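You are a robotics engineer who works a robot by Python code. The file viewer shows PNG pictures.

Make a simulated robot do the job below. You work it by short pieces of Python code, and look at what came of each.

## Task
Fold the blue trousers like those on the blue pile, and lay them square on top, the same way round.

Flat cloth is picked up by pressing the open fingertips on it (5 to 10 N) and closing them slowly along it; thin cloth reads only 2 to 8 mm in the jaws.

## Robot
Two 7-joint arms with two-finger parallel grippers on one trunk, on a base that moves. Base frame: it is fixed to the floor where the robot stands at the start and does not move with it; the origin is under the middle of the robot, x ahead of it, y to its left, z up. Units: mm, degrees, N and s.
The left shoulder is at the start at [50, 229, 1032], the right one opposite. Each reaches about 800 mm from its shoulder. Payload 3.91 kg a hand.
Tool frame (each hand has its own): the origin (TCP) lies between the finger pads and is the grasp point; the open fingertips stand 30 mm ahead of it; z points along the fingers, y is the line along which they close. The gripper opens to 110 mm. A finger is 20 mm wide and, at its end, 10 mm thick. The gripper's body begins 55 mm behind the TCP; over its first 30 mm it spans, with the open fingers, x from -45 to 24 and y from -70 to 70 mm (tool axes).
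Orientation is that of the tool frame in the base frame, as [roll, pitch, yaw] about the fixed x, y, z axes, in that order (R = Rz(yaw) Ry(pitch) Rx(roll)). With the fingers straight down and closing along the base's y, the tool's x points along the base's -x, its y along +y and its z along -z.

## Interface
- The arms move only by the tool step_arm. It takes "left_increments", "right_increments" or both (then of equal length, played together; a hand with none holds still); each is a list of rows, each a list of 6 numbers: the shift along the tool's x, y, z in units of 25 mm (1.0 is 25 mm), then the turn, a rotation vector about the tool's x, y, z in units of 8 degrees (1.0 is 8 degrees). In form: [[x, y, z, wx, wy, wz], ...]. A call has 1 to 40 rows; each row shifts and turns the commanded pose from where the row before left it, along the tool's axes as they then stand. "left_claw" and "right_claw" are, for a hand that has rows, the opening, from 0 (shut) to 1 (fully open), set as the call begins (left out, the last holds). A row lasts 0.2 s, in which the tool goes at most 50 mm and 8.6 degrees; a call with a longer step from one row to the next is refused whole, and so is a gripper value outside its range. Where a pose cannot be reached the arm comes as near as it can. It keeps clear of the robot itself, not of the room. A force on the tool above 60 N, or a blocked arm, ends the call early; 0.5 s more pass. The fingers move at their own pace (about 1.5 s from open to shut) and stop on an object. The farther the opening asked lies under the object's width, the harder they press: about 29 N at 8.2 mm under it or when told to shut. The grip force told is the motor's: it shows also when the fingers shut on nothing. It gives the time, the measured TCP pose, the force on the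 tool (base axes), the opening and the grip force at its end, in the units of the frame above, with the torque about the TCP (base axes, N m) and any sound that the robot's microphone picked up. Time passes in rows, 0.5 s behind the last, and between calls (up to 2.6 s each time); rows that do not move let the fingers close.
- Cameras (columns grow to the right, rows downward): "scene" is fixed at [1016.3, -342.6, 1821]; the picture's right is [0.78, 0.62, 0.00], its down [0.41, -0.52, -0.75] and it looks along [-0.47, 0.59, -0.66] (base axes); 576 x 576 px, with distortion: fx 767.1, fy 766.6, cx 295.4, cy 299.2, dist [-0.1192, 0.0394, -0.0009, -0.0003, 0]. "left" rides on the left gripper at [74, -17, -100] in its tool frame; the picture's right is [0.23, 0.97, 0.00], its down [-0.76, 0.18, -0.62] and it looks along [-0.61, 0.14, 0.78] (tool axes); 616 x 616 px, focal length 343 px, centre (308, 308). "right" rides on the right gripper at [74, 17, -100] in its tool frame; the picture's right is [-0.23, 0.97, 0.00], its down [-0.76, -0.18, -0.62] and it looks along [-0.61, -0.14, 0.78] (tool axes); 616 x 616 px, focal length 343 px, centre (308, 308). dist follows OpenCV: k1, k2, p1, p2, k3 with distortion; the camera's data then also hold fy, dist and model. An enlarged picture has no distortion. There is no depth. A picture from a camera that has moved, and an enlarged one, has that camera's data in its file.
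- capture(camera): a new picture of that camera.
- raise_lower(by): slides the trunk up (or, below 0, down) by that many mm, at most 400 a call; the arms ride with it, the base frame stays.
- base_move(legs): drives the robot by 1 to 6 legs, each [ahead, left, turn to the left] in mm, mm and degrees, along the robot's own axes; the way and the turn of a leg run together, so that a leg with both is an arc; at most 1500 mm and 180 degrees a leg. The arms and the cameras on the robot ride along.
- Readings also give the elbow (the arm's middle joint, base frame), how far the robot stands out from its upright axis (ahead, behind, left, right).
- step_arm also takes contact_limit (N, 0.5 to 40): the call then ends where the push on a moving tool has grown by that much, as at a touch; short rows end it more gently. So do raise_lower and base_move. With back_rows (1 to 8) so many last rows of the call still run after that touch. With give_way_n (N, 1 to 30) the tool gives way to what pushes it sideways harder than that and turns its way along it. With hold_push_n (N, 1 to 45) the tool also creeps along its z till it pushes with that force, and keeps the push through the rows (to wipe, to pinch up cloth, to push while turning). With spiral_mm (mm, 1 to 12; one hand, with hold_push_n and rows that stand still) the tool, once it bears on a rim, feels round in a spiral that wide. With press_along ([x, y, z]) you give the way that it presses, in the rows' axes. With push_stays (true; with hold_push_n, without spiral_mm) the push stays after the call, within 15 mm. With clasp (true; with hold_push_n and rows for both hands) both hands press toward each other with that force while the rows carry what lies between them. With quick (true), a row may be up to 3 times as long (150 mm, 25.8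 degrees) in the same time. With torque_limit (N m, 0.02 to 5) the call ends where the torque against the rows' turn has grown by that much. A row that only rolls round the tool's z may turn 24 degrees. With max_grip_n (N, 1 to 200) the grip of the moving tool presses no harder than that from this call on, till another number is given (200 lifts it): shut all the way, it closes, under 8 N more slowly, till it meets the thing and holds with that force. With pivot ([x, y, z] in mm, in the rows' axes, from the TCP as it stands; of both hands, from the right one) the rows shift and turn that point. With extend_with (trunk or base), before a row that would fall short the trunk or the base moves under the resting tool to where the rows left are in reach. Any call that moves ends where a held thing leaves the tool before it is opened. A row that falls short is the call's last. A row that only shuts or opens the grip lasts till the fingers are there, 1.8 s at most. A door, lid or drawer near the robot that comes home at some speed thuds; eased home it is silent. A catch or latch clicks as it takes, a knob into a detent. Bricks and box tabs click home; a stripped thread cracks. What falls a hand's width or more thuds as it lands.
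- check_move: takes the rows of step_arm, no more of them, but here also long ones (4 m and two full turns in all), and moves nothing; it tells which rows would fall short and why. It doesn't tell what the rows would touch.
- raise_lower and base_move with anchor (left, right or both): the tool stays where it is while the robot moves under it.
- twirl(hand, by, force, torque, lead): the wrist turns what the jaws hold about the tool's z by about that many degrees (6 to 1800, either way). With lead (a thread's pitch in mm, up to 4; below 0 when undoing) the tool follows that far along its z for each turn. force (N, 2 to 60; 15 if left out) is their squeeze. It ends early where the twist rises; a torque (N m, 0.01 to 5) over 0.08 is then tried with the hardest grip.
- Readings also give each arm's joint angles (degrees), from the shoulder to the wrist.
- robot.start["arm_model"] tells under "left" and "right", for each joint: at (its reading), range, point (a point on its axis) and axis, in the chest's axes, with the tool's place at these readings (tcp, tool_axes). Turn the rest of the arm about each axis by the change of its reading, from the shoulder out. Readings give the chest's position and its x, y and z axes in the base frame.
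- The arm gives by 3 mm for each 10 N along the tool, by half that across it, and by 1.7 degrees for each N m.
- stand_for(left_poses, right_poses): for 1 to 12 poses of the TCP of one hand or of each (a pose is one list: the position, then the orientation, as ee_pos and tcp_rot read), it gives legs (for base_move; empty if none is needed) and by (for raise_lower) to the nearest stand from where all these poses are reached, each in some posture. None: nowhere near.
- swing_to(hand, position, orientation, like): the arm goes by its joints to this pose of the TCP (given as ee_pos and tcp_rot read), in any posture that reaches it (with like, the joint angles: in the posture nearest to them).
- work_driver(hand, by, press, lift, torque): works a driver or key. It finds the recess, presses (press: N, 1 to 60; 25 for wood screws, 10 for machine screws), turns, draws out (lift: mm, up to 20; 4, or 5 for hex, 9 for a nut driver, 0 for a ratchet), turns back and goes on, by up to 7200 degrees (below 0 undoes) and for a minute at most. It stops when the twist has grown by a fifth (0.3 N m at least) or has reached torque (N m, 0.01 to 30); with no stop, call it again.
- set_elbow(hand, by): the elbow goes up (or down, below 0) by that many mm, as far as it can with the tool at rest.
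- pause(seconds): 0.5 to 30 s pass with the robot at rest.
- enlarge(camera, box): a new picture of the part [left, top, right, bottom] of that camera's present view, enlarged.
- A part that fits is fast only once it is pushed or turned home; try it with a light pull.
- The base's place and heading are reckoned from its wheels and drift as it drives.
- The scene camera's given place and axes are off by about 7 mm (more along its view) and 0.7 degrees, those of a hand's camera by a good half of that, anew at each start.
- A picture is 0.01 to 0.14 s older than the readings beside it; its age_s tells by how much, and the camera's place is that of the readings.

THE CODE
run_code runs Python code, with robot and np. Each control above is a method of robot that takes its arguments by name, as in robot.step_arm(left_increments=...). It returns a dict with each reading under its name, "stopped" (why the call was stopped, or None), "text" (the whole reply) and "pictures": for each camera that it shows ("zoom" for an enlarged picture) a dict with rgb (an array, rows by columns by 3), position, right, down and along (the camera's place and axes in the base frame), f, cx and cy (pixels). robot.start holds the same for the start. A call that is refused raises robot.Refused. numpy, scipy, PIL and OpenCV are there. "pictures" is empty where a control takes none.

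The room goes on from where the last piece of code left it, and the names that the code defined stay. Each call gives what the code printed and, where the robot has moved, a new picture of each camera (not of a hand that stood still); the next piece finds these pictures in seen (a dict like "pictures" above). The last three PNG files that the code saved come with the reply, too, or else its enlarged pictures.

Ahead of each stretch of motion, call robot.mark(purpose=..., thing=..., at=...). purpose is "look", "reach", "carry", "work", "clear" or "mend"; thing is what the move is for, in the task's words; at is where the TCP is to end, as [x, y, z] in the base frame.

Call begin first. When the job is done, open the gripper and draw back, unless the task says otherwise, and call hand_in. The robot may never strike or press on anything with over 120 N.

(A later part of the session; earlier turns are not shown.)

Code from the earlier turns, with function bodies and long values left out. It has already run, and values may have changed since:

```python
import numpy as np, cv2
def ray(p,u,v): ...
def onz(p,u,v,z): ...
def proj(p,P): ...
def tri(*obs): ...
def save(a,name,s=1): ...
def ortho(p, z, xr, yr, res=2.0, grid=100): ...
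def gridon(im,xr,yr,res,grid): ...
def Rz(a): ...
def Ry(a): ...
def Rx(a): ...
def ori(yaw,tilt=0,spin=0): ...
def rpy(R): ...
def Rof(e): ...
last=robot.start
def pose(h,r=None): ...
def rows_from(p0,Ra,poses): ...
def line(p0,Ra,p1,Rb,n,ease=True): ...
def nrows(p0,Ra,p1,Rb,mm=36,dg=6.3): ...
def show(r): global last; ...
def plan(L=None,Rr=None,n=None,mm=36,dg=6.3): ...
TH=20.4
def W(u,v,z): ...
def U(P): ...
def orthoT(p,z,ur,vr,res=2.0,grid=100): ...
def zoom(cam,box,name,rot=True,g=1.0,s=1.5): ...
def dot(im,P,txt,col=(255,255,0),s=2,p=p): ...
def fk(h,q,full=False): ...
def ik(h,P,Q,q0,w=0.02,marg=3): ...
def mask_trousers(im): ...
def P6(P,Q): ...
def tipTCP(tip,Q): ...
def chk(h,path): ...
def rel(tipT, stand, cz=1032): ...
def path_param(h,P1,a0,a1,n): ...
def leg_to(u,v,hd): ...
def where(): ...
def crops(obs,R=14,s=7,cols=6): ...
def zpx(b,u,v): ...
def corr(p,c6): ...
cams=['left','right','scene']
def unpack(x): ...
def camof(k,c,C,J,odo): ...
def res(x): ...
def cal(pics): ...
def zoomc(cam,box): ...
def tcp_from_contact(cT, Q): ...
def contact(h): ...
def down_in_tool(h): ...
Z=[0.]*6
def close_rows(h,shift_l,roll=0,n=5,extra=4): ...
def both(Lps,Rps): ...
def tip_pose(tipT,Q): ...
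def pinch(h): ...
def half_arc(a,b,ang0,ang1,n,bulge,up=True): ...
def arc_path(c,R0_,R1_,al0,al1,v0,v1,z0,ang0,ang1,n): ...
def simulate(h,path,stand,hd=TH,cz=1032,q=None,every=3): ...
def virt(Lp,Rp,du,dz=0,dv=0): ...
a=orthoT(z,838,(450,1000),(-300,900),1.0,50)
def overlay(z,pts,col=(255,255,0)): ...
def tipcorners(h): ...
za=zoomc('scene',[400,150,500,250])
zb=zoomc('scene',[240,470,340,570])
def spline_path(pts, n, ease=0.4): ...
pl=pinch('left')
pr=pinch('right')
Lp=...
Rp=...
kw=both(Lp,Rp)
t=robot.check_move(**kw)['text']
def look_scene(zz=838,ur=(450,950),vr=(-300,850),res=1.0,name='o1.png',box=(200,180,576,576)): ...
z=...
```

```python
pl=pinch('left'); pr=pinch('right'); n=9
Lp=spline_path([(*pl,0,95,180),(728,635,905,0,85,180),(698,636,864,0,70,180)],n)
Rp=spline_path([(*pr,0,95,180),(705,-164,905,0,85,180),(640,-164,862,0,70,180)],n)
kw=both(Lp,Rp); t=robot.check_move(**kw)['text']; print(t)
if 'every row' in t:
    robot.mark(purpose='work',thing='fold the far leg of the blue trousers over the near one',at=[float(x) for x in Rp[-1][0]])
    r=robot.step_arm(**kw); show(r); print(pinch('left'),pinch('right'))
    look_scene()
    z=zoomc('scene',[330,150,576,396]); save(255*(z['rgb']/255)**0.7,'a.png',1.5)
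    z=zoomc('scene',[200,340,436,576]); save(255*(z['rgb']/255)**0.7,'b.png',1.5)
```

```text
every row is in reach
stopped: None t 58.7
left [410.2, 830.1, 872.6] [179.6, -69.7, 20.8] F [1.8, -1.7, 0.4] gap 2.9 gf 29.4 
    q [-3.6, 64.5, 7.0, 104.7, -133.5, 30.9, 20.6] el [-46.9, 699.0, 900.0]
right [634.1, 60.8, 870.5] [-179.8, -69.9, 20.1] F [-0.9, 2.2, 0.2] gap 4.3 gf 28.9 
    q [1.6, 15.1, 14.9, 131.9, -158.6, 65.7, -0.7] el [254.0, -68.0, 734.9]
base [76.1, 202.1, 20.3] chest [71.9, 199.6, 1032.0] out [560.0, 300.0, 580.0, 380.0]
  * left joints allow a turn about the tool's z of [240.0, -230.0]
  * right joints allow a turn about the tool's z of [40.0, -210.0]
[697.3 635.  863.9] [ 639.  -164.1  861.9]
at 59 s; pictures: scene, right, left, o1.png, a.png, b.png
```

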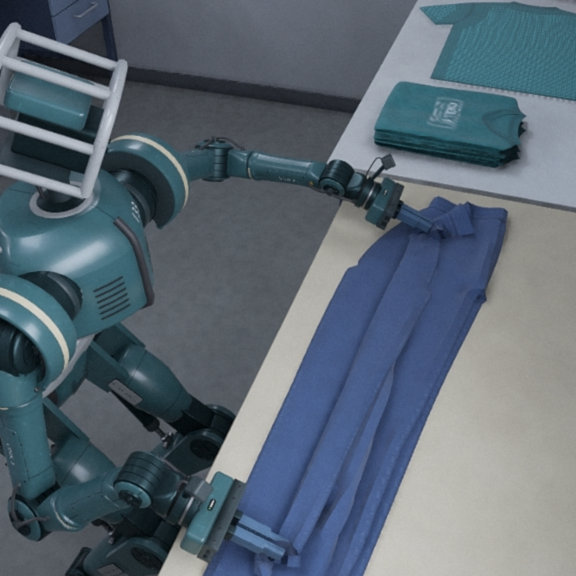

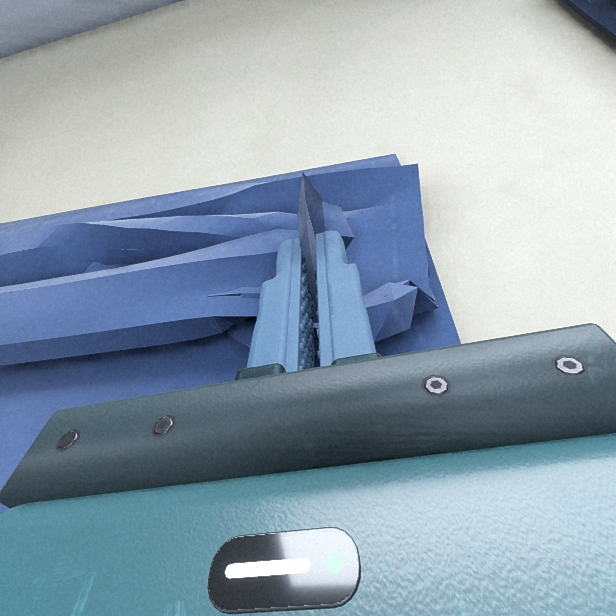

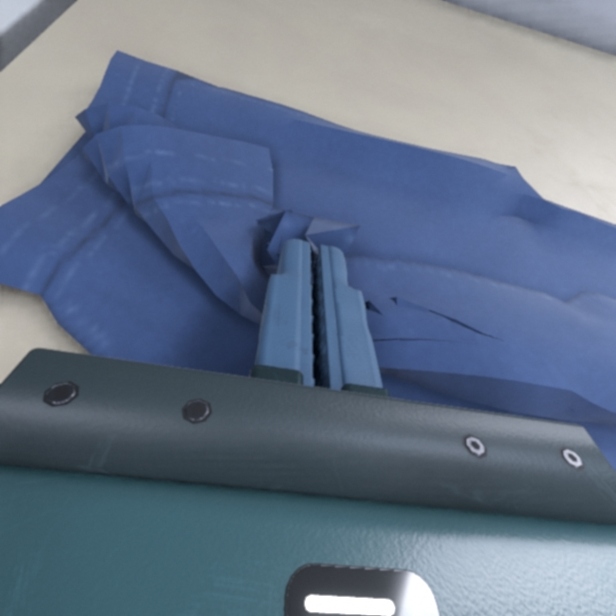

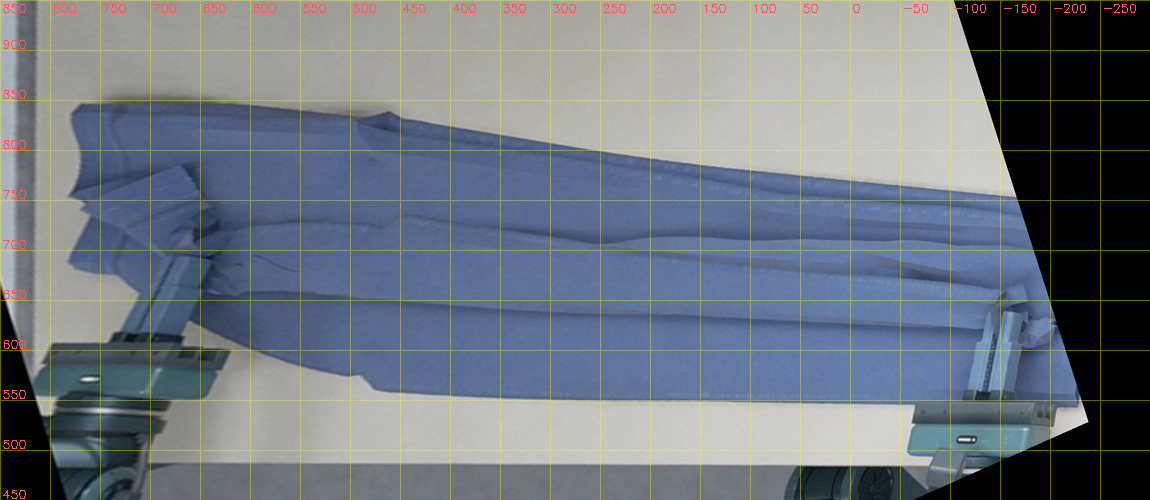

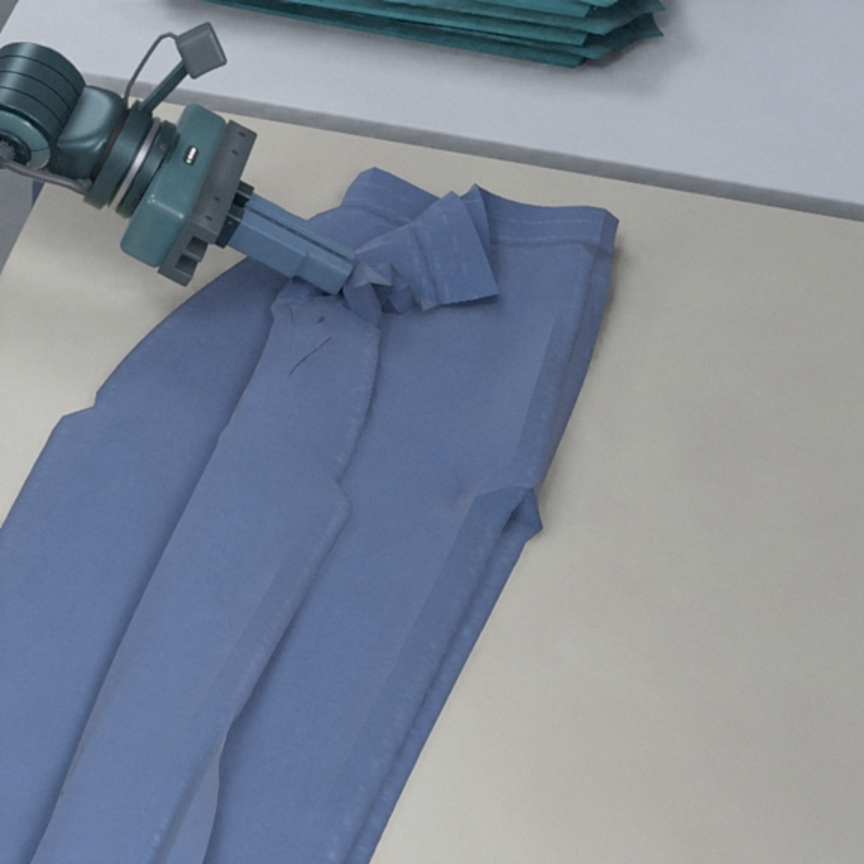

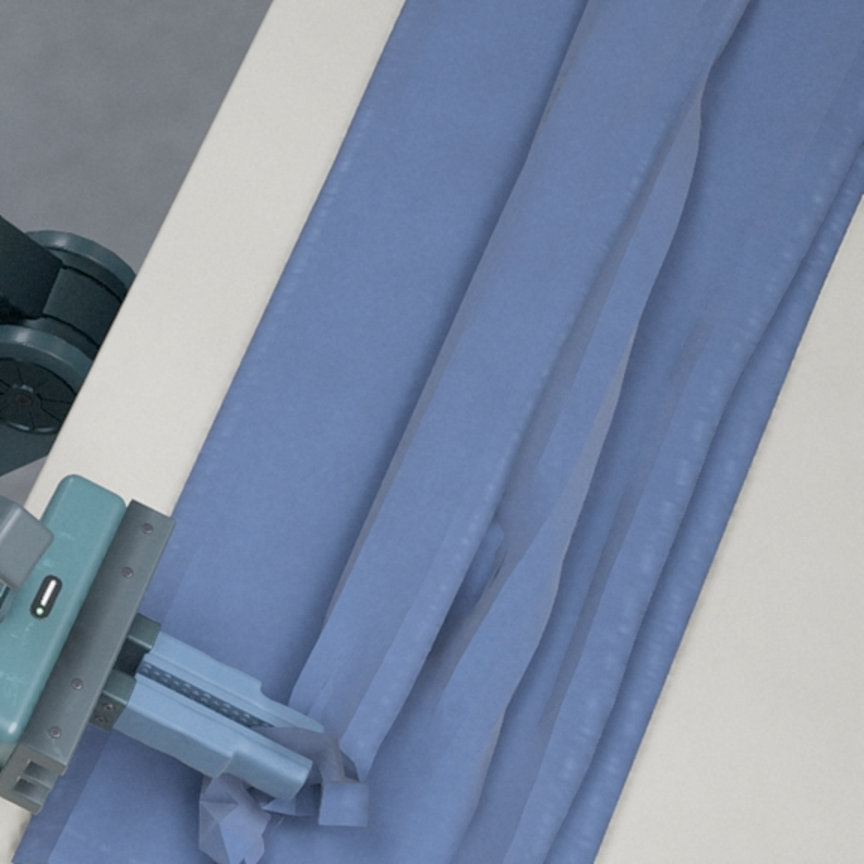

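```python
pl=pinch('left'); pr=pinch('right')
kw=both(spline_path([(*pl,0,70,180),(696,638,860,0,68,180)],3),spline_path([(*pr,0,70,180),(606,-165,856,0,66,180)],3))
t=robot.check_move(**kw)['text']; print(t)
r=robot.step_arm(**kw); show(r); print(pinch('left'),pinch('right'))
look_scene(name='o0.png')
pl=pinch('left'); pr=pinch('right'); n=14
Lp=[pose('left')]*2+spline_path([(*pl,0,68,180),(680,638,905,0,55,180),(670,630,960,0,5,180)],n)
Rp=[pose('right')]*2+spline_path([(*pr,0,66,180),(595,-165,905,0,52,180),(610,-140,960,0,5,180)],n)
kw=both(Lp,Rp); t=robot.check_move(**kw)['text']; print(t)
for h,pp in(('left',Lp),('right',Rp)): simulate(h,pp,(142,163),every=5)
if 'every row' in t:
    robot.mark(purpose='clear',thing='top leg of the blue trousers',at=[float(x) for x in Rp[-1][0]])
    r=robot.step_arm(**kw,left_claw=0.7,right_claw=0.7); show(r); print(pinch('left'),pinch('right'))
    look_scene()
```

```text
every row is in reach
stopped: None t 59.7
left [408.2, 832.1, 868.9] [-179.9, -68.3, 20.1] F [1.8, -3.1, 0.7] gap 3.0 gf 29.2 
    q [-3.8, 65.8, 6.6, 104.3, -131.8, 31.4, 20.0] el [-48.0, 701.9, 906.1]
right [604.8, 49.8, 866.4] [179.9, -66.0, 20.9] F [-0.9, 3.9, 0.1] gap 4.3 gf 29.0 
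    q [-2.3, 16.3, 17.5, 137.2, -156.1, 71.3, 0.2] el [236.9, -82.0, 736.1]
base [76.1, 202.1, 20.3] chest [72.0, 199.8, 1032.0] out [560.0, 300.0, 580.0, 380.0]
  * left joints allow a turn about the tool's z of [240.0, -230.0]
  * right joints allow a turn about the tool's z of [40.0, -220.0]
[695.9 637.5 859.7] [ 607.1 -164.   856.2]
every row is in reach
left 0 [  -5.5   65.6    8.1  105.3 -132.    31.4   20.2] 0.0 0.0 el [199.6 675.5 905.2] wr [496.1 638.3 939.1]
left 5 [   2.4   80.3    5.1  106.3 -114.5   47.6   20.9] 0.0 0.0 el [214.  697.8 982.3] wr [ 504.7  638.  1030.6]
left 10 [  56.    63.3  -21.7   89.6 -113.8   97.7    9.3] 0.0 0.0 el [323.3 665.6 965.8] wr [ 569.5  635.4 1135.9]
left 15 [  90.1   55.7  -60.1   64.8 -104.3  112.     5.6] 0.0 0.0 el [ 381.   638.3 1042.4] wr [ 651.2  630.  1174.2]
right 0 [  -3.4   16.3   18.4  138.1 -155.4   71.3    0.1] 0.0 0.0 el [ 193.7 -159.1  735.6] wr [ 410.6 -165.3  943.6]
right 5 [  15.6   25.7   15.7  138.8 -149.4  102.7    9.7] 0.0 0.0 el [ 285.1 -205.2  770.3] wr [ 424.  -164.9 1033.8]
right 10 [  52.1   56.4  -19.8  120.8 -113.   112.    39.3] 0.0 0.0 el [ 343.4 -320.5  938. ] wr [ 498.5 -156.8 1136.9]
right 15 [ 90.7  55.6 -64.5  98.1 -89.4 112.   42.1] 0.0 0.0 el [ 382.1 -311.5 1042.9] wr [ 591.2 -140.  1174.2]
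stopped: None t 65.0
left [406.3, 824.8, 986.3] [-179.8, -5.0, 20.4] F [0.2, 0.4, -0.1] gap 76.9 gf 0.1 
    q [85.4, 52.4, -49.5, 62.6, -112.3, 115.7, 3.0] el [147.1, 723.0, 1029.0]
right [618.2, 80.2, 985.7] [179.8, -5.0, 20.1] F [-0.3, -0.1, 0.5] gap 77.4 gf 0.1 
    q [86.8, 53.2, -58.8, 96.7, -92.5, 115.1, 41.8] el [468.1, -152.2, 1031.0]
base [76.1, 202.1, 20.3] chest [71.8, 199.7, 1031.8] out [620.0, 300.0, 540.0, 540.0]
  * left joints allow a turn about the tool's z of [170.0, -160.0]
  * right joints allow a turn about the tool's z of [130.0, -210.0]
[670.5 631.5 961.4] [ 609.6 -140.4  960.8]
at 65 s; pictures: scene, right, left, o0.png, o1.png
```

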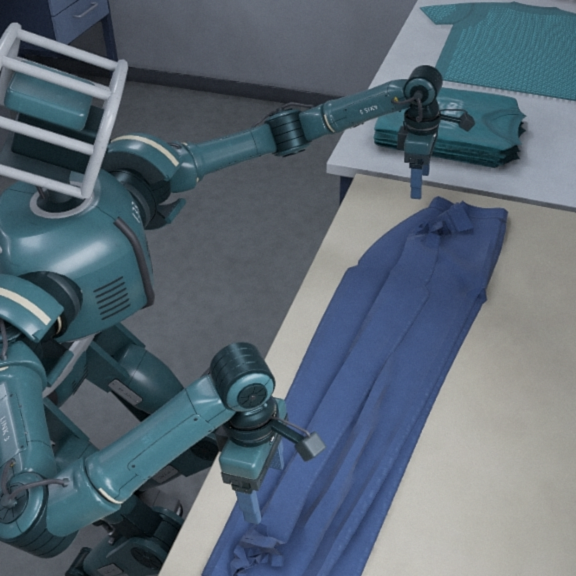

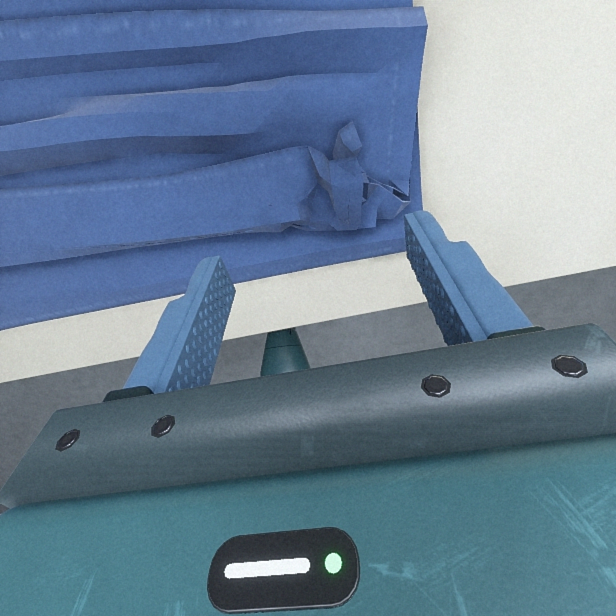

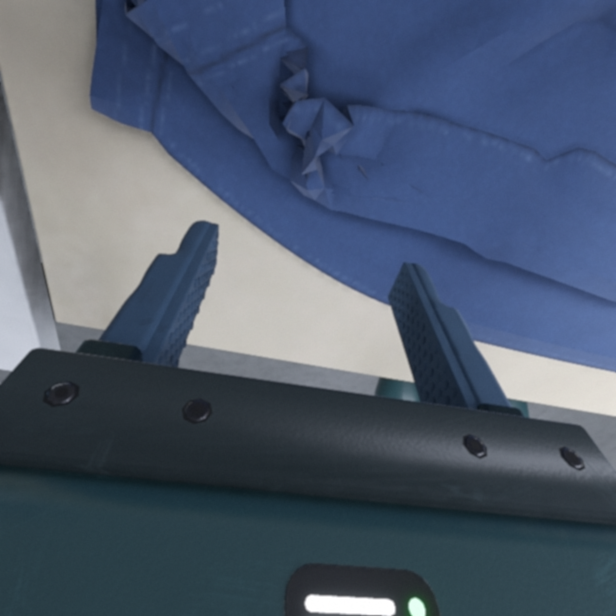

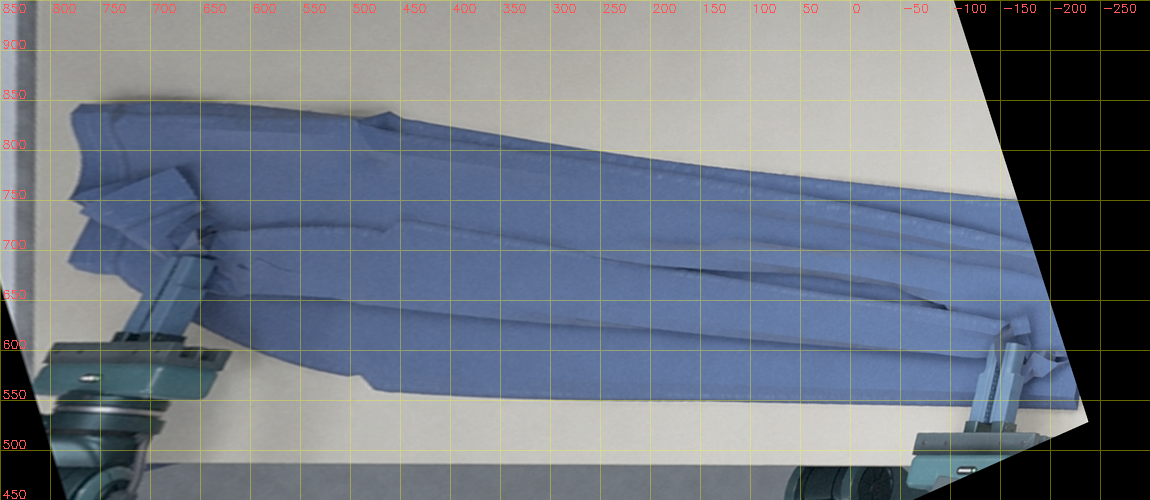

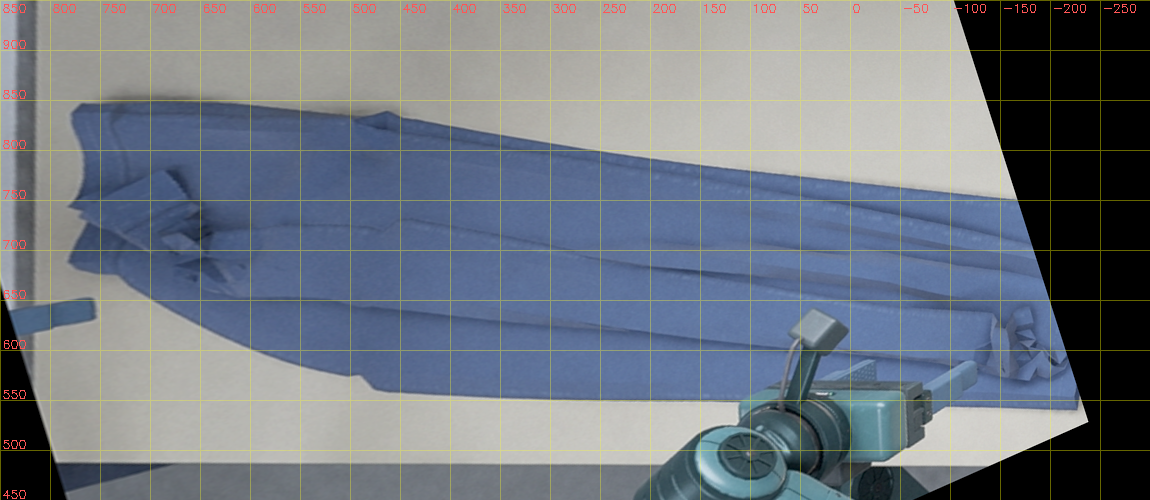

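```python
S12=cal(seen)
z=zoomc('right',[200,20,460,280]); save(255*(z['rgb']/255)**0.8,'a.png',1.5)
z=zoomc('left',[80,0,400,320]); save(255*(z['rgb']/255)**0.7,'b.png',1.5)
a=orthoT(S12['left'],840,(500,850),(400,820),0.7,50); b=orthoT(S12['right'],840,(500,850),(-280,140),0.7,50)
save(255*(np.hstack([a,b])/255)**0.75,'o1.png')
```

```text
at 65 s; pictures: a.png, b.png, o1.png
```

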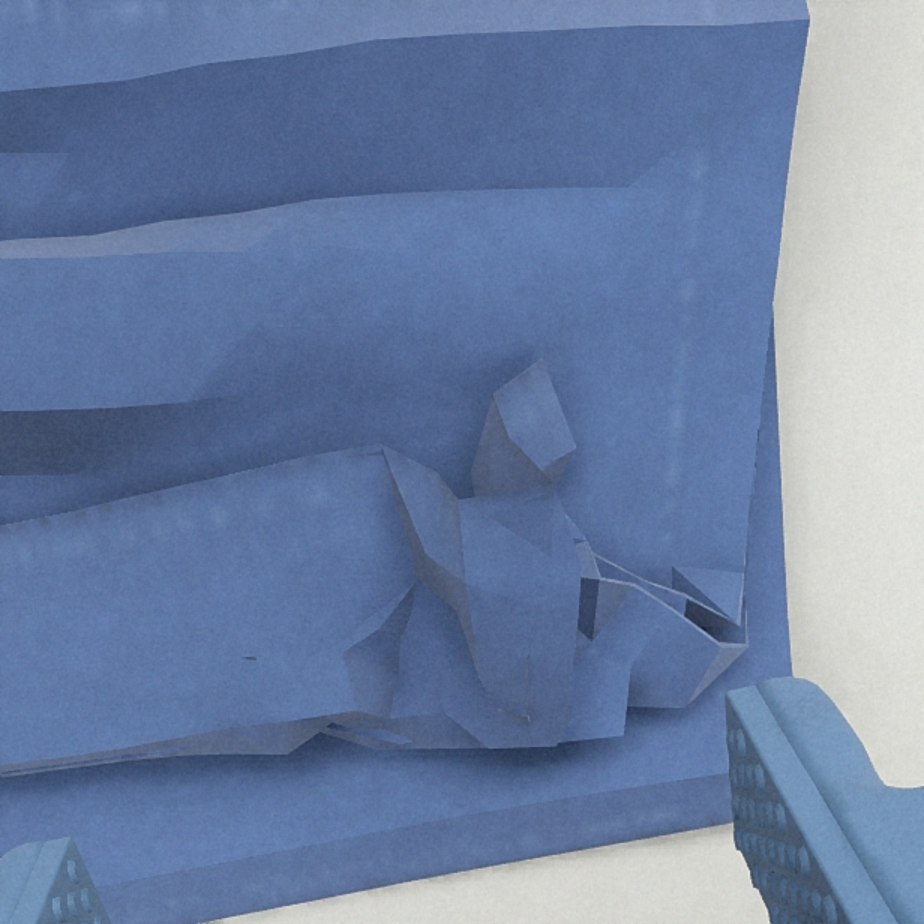

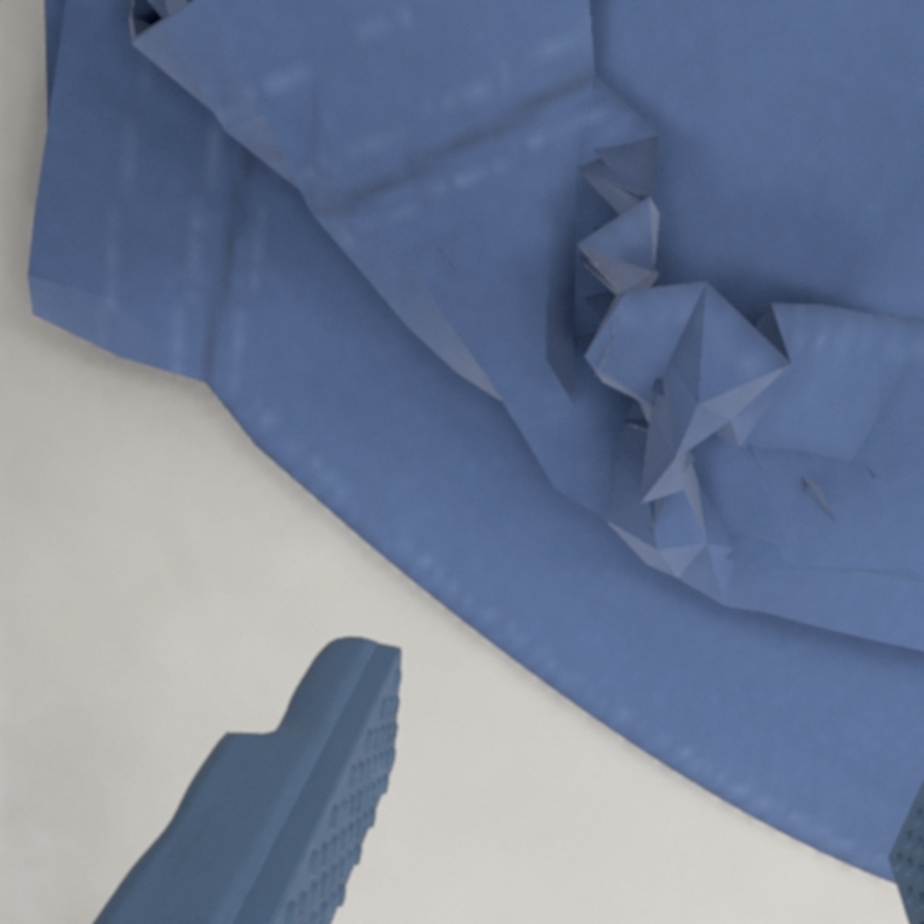

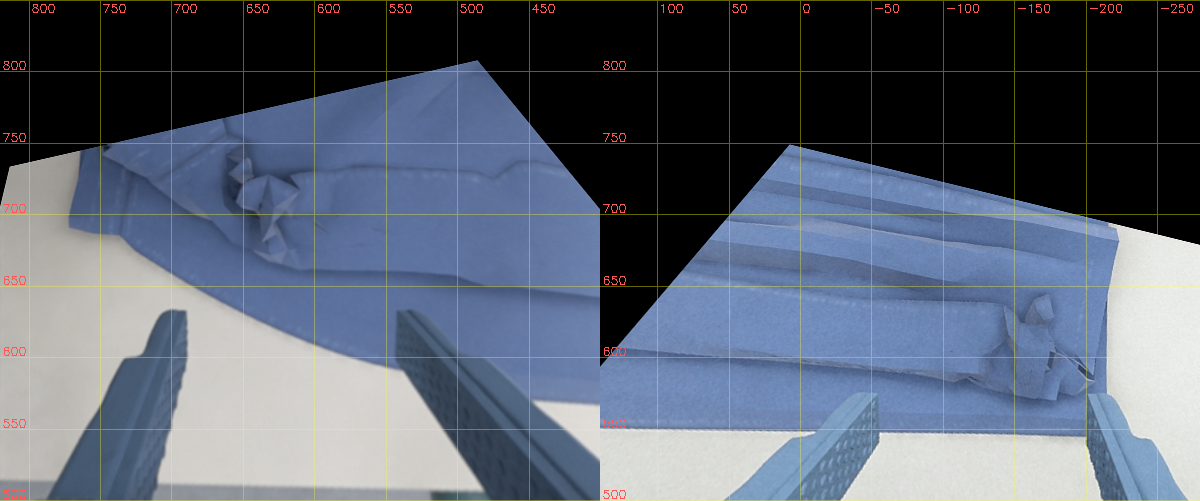

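```python
robot.mark(purpose='mend',thing='turned-back edge of the top leg',at=[float(x) for x in W(660,-145,860)])
r=robot.raise_lower(by=90); show(r)
r=robot.base_move(legs=[[100,0,0]]); show(r); where()
S13=cal({c:robot.capture(camera=c)['pictures'][c] for c in cams})
a=orthoT(S13['left'],838,(480,900),(400,850),0.75,50); b=orthoT(S13['right'],838,(480,900),(-300,150),0.75,50)
save(255*(np.hstack([a,b])/255)**0.75,'o1.png')
```

```text
stopped: None t 66.6
left [406.5, 824.7, 1074.6] [-179.8, -5.1, 20.5] F [0.1, 0.0, 0.5] gap 76.9 gf 0.0 
    q [85.1, 53.1, -50.3, 63.4, -111.4, 114.8, 3.6] el [143.0, 725.0, 1121.0]
right [618.7, 79.8, 1074.8] [179.7, -5.0, 20.0] F [-0.4, -0.1, 0.1] gap 77.4 gf 0.0 
    q [85.8, 53.3, -58.2, 97.1, -93.0, 114.9, 41.8] el [468.1, -152.0, 1121.0]
base [76.1, 202.1, 20.3] chest [72.2, 199.8, 1124.7] out [620.0, 300.0, 540.0, 540.0]
stopped: None t 68.2
left [501.6, 860.9, 1075.7] [-179.9, -4.8, 20.5] F [0.3, 0.6, -0.2] gap 76.9 gf 0.1 
    q [85.5, 52.7, -50.5, 62.5, -111.5, 115.1, 3.2] el [241.0, 759.9, 1121.8]
right [713.9, 116.0, 1075.6] [179.8, -5.0, 20.1] F [-0.1, -0.3, 0.3] gap 77.4 gf 0.0 
    q [85.9, 53.2, -58.2, 97.0, -93.0, 115.0, 41.7] el [564.1, -115.9, 1120.9]
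base [167.5, 236.1, 20.0] chest [167.1, 235.2, 1125.0] out [620.0, 300.0, 540.0, 540.0]
base T [239.3 162.9] -0.4
left tcp T [ 770.2  632.1 1075.7] tip T [ 772.7  632.1 1045.8]
right tcp T [ 709.6 -140.1 1075.6] tip T [ 712.2 -140.2 1045.7]
at 68 s; pictures: scene, right, left, o1.png
```

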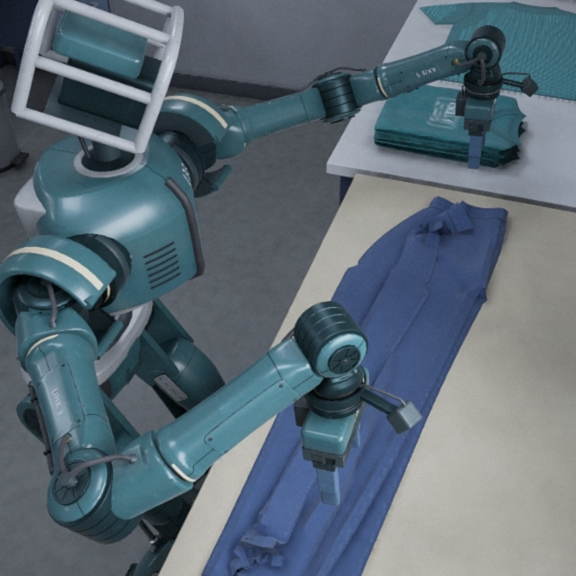

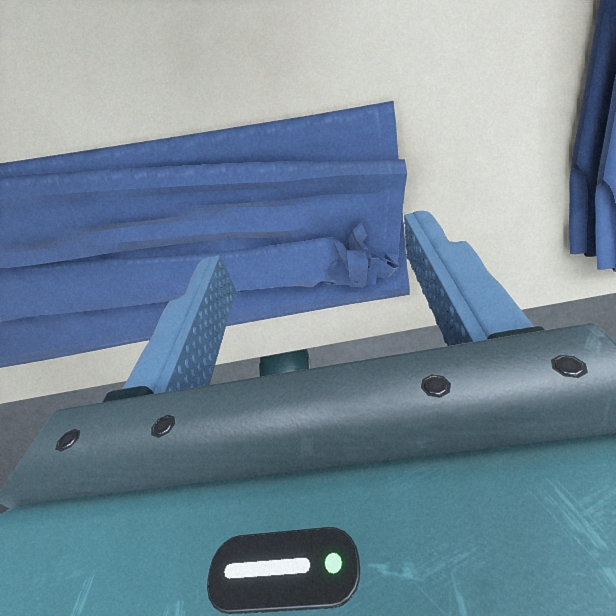

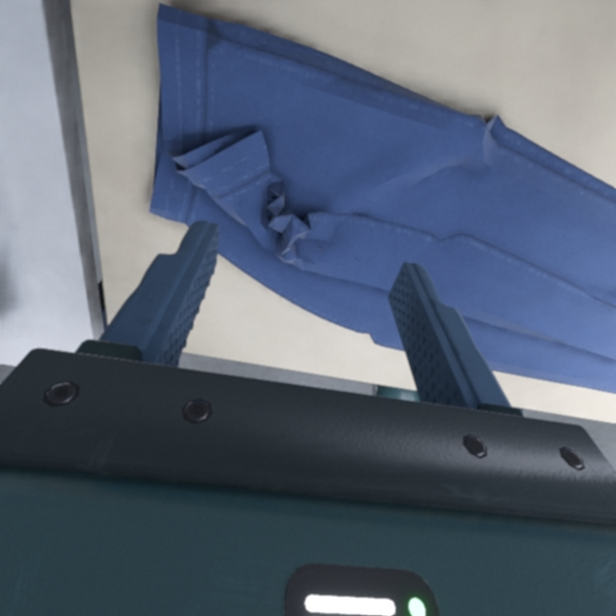

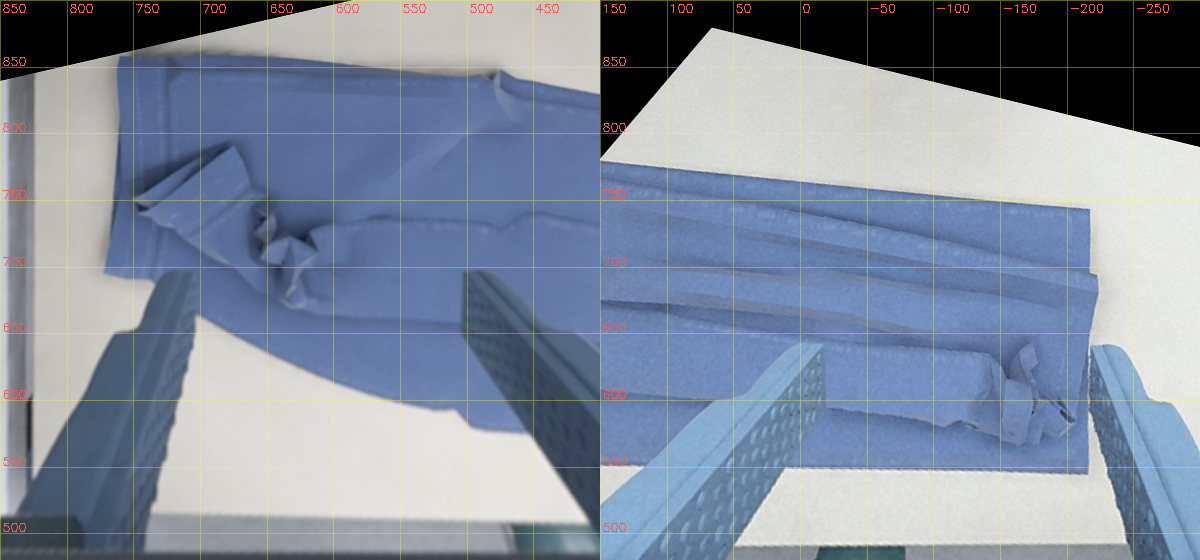

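```python
def tipT(h):
    P,Q=pose(h); return U(P+30*Q[:,2])
def vpose(u,v,z,yaw=0,tilt=0,spin=180):
    Q=ori(TH+yaw,tilt,spin); return (W(u,v,z)-30*Q[:,2],Q)
kw=plan(vpose(789,641,848,-35),vpose(659,-145,846,0),n=8)
t=robot.check_move(**kw)['text']; print(t)
r=robot.step_arm(**kw,left_claw=0.26,right_claw=0.45); show(r); print(tipT('left'),tipT('right'))
S14=cal({c:robot.capture(camera=c)['pictures'][c] for c in cams})
```

```text
every row is in reach
stopped: None t 70.9
left [515.2, 875.6, 878.1] [179.9, 0.2, -14.5] F [0.5, 0.2, 0.0] gap 28.6 gf 0.0 
    q [71.1, 51.5, -64.7, 54.2, -105.4, 91.6, -34.9] el [242.0, 753.9, 1066.0]
right [667.8, 93.2, 876.6] [180.0, -0.2, 20.2] F [-0.4, -0.3, 0.0] gap 49.4 gf 0.0 
    q [68.5, 65.0, -74.8, 110.3, -100.1, 88.8, 44.2] el [520.1, -169.0, 1076.1]
base [167.9, 236.3, 20.0] chest [167.6, 235.7, 1125.3] out [640.0, 300.0, 540.0, 570.0]
  * left joints allow a turn about the tool's z of [130.0, -210.0]
  * right joints allow a turn about the tool's z of [130.0, -210.0]
[788.  641.1 848.1] [ 658.5 -145.4  846.6]
at 71 s; pictures: scene, right, left
```

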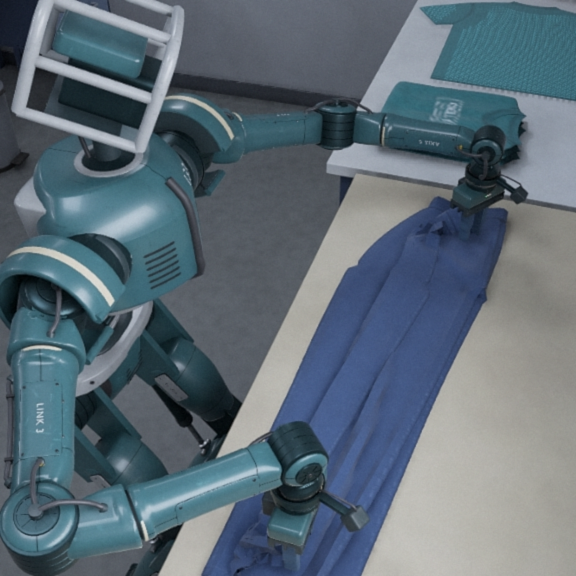

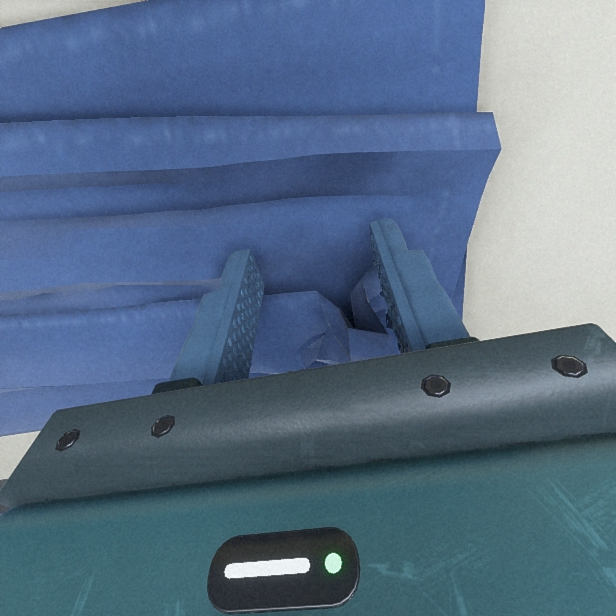

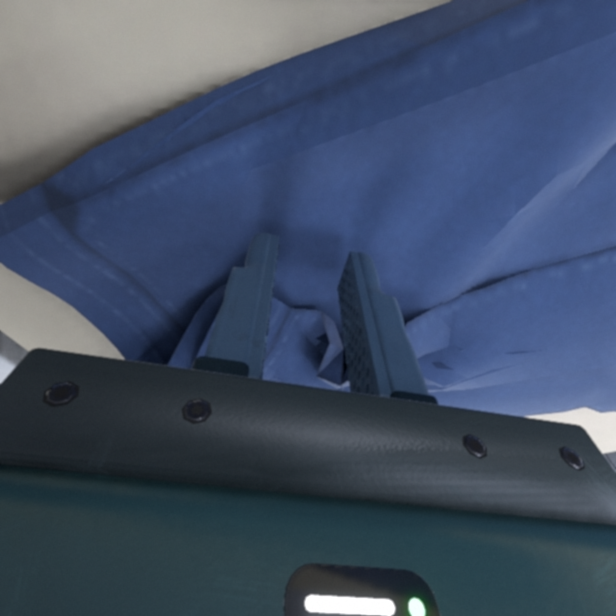

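```python
r=robot.step_arm(left_increments=[Z]*12,right_increments=[Z]*12,hold_push_n=3); show(r); print(tipT('left'),tipT('right'), r['left_wrist_torque'], r['right_wrist_torque'])
```

```text
stopped: None t 73.7
left [515.6, 875.8, 862.7] [179.9, 0.2, -14.5] F [0.3, 0.1, 0.2] gap 28.6 gf 0.1 
    q [69.7, 51.0, -64.9, 53.3, -105.5, 89.8, -35.2] el [243.1, 752.0, 1061.1]
right [668.1, 93.3, 862.9] [180.0, -0.2, 20.2] F [-0.5, 0.0, 0.2] gap 49.4 gf 0.1 
    q [67.0, 64.7, -75.5, 109.7, -101.4, 87.0, 44.1] el [519.9, -169.1, 1070.9]
base [167.9, 236.3, 20.0] chest [167.7, 235.7, 1125.3] out [640.0, 300.0, 540.0, 570.0]
  * left joints allow a turn about the tool's z of [130.0, -210.0]
  * right joints allow a turn about the tool's z of [130.0, -210.0]
[788.4 641.2 832.7] [ 658.8 -145.4  832.9] [0.0, 0.03, 0.01] [-0.01, -0.04, 0.01]
at 74 s; pictures: scene, right, left
```

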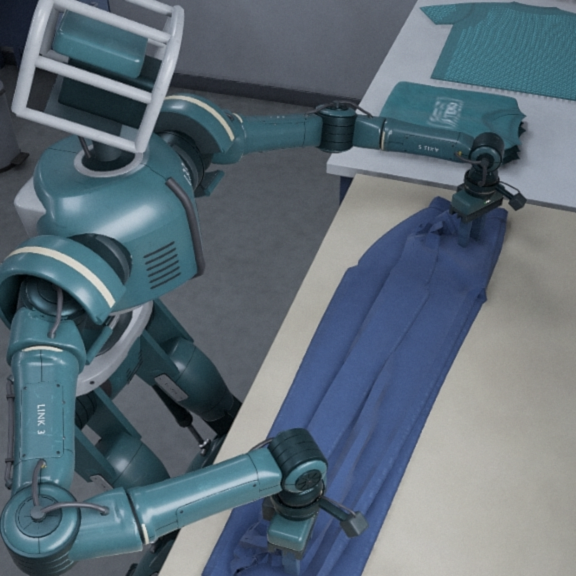

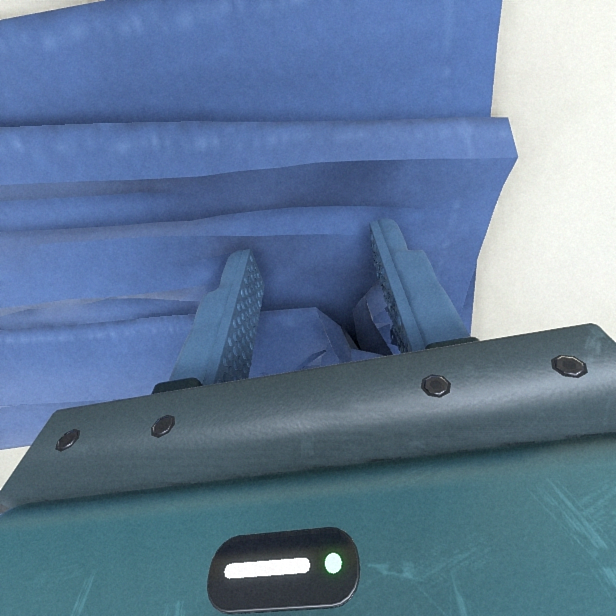

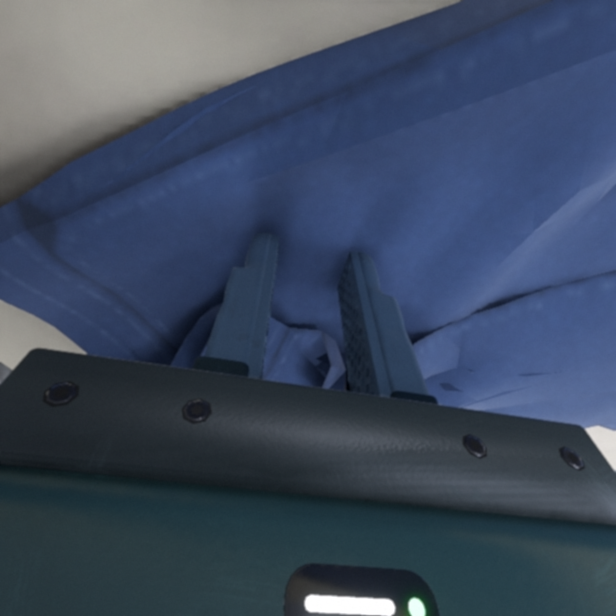

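```python
r=robot.step_arm(left_increments=[Z]*8,right_increments=[Z]*8,hold_push_n=3); show(r); print(tipT('left'),tipT('right'), r['left_wrist_torque'], r['right_wrist_torque'])
```

```text
stopped: None t 75.5
left [515.8, 875.6, 860.3] [179.9, 0.1, -14.5] F [0.3, 0.4, 2.7] gap 28.6 gf 0.0 
    q [69.4, 50.8, -64.9, 53.0, -105.5, 89.4, -35.3] el [242.9, 752.0, 1059.0]
right [668.0, 92.9, 855.7] [-179.9, -0.3, 20.2] F [0.0, 0.2, 2.4] gap 49.4 gf 0.0 
    q [66.2, 64.6, -75.8, 109.3, -102.1, 86.0, 44.0] el [519.1, -168.0, 1068.9]
base [167.9, 236.3, 20.0] chest [167.4, 235.5, 1125.4] out [640.0, 300.0, 540.0, 570.0]
  * left joints allow a turn about the tool's z of [130.0, -210.0]
  * right joints allow a turn about the tool's z of [130.0, -210.0]
[788.6 640.9 830.3] [ 658.6 -145.7  825.7] [-0.03, 0.03, 0.01] [0.03, 0.01, 0.01]
at 76 s; pictures: scene, right
```

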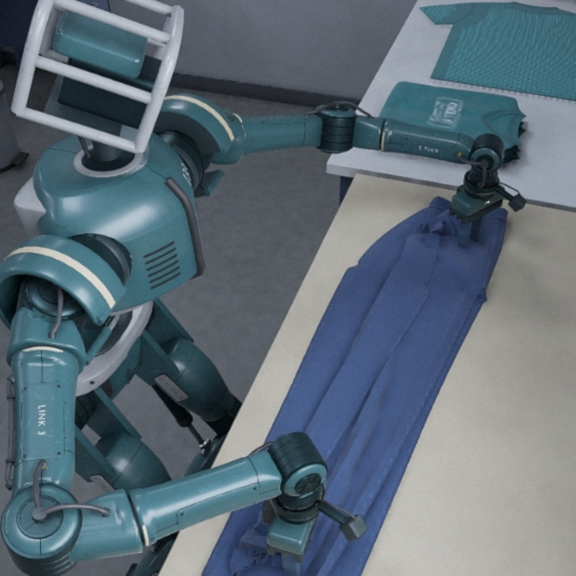

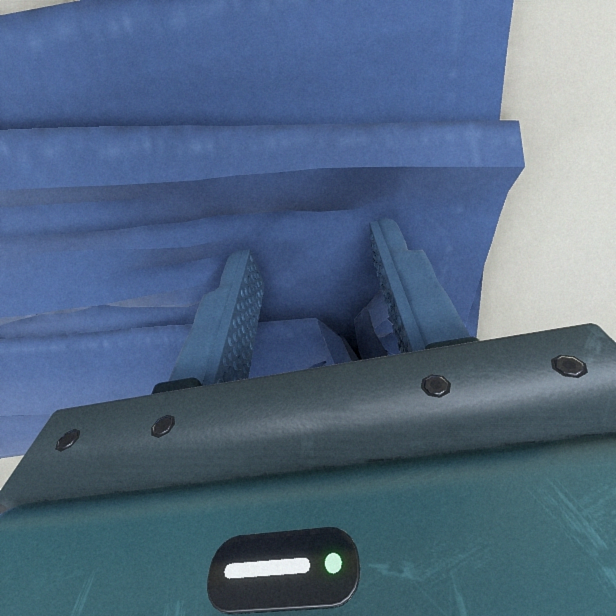

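```python
def stroke(a,b,zs,yaw,s0,s1,n,spin=180):
    a=np.array(a,float);b=np.array(b,float); out=[]
    for s in s0+(s1-s0)*np.arange(1,n+1)/n:
        p=a+(b-a)*s; out.append(vpose(p[0],p[1],np.interp(s,zs[0],zs[1]),yaw,0,spin))
    return out
LA,LB,LZ=(788.6,641),(658,733),([0,0.6,1],[835.5,835.5,842])
RA,RB,RZ=(658.6,-145.7),(538,-168),([0,0.6,1],[833,833,839])
robot.mark(purpose='mend',thing='turned-back waist corner and hem corner of the top leg',at=[float(x) for x in vpose(*RB,839)[0]])
r=robot.step_arm(**both([vpose(*LA,835.5,-35)]+stroke(LA,LB,LZ,-35,0,0.55,6),[vpose(*RA,833,0)]+stroke(RA,RB,RZ,0,0,0.55,6))); show(r); print(tipT('left'),tipT('right'))
za=zoomc('scene',[380,170,520,310]); zb=zoomc('scene',[190,436,330,576])
save(255*(np.hstack([za['rgb'],zb['rgb']])/255)**0.7,'a.png')
```

```text
stopped: None t 77.4
left [430.6, 897.9, 864.0] [-179.9, 0.1, -14.5] F [0.4, 0.1, -0.1] gap 28.6 gf 0.1 
    q [62.7, 66.9, -63.1, 68.6, -100.4, 87.7, -35.3] el [158.0, 773.0, 1070.0]
right [610.8, 59.0, 862.2] [179.9, 0.1, 20.7] F [0.2, 0.0, 0.2] gap 49.4 gf 0.1 
    q [63.3, 75.6, -75.2, 123.2, -101.5, 84.3, 46.9] el [479.0, -209.1, 1087.1]
base [167.9, 236.3, 20.0] chest [167.9, 235.7, 1125.3] out [570.0, 300.0, 590.0, 590.0]
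  * left joints allow a turn about the tool's z of [130.0, -210.0]
  * right joints allow a turn about the tool's z of [120.0, -220.0]
[716.6 691.6 834. ] [ 593.  -157.7  832.2]
at 77 s; pictures: scene, right, left, a.png
```

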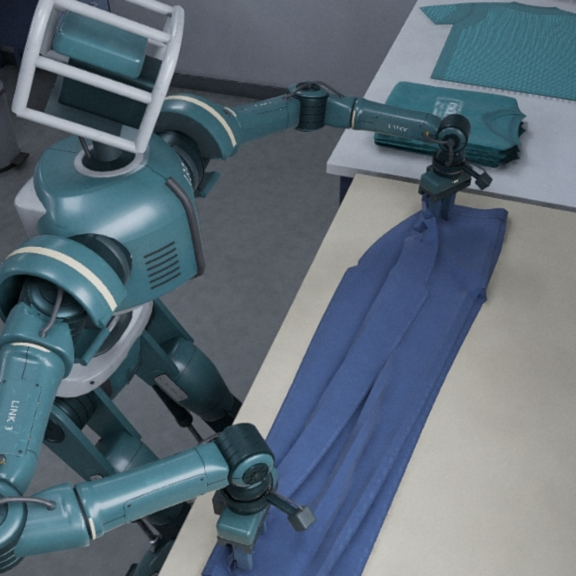

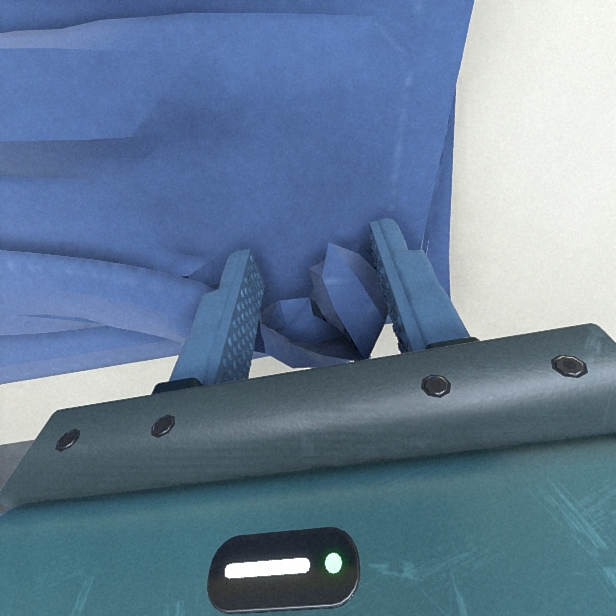

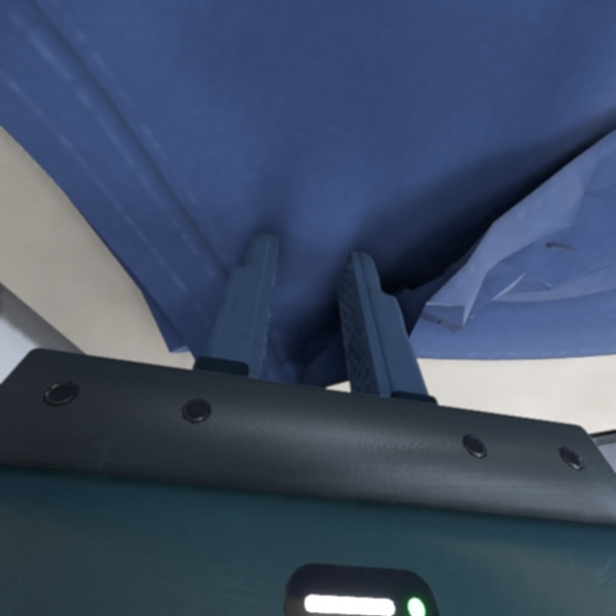

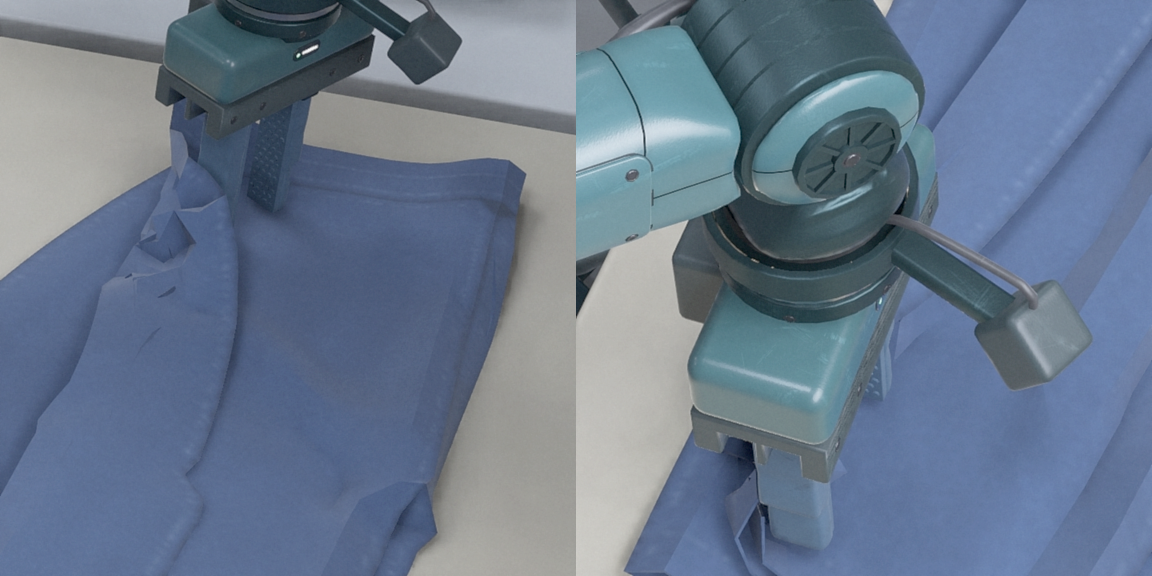

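```python
LZ=([0,0.55,0.8,1],[834,834,839,843]); RZ=([0,0.55,0.8,1],[832,832,835,838])
Lp=stroke(LA,LB,LZ,-35,0.55,1,5)+[vpose(650,738,858,-35),vpose(655,730,890,-32),vpose(675,705,920,-26),vpose(700,670,940,-19),vpose(715,645,950,-13)]
Rp=stroke(RA,RB,RZ,0,0.55,1,5)+[vpose(530,-170,853),vpose(540,-165,885),vpose(565,-145,915),vpose(595,-115,940),vpose(615,-90,950)]
kw=both(Lp,Rp); t=robot.check_move(**kw)['text']; print(t)
if 'every row' in t:
    r=robot.step_arm(**kw); show(r); print(tipT('left'),tipT('right'))
    look_scene()
```

```text
every row is in reach
stopped: None t 80.7
left [444.1, 853.0, 980.0] [179.8, -0.1, 7.2] F [0.0, 0.3, 0.2] gap 28.6 gf 0.0 
    q [72.1, 66.8, -55.7, 78.9, -100.4, 105.8, -4.5] el [163.9, 775.2, 1091.0]
right [608.0, 130.0, 979.0] [179.8, 0.2, 20.4] F [-0.2, 0.0, 0.1] gap 49.4 gf 0.1 
    q [79.0, 61.6, -67.9, 122.0, -87.7, 103.6, 59.6] el [538.1, -153.1, 1099.0]
base [167.9, 236.3, 20.0] chest [168.0, 235.7, 1122.6] out [570.0, 300.0, 570.0, 560.0]
  * left joints allow a turn about the tool's z of [160.0, -180.0]
  * right joints allow a turn about the tool's z of [110.0, -230.0]
[713.6 644.6 950. ] [615.1 -90.2 949. ]
at 81 s; pictures: scene, right, left, o1.png
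```

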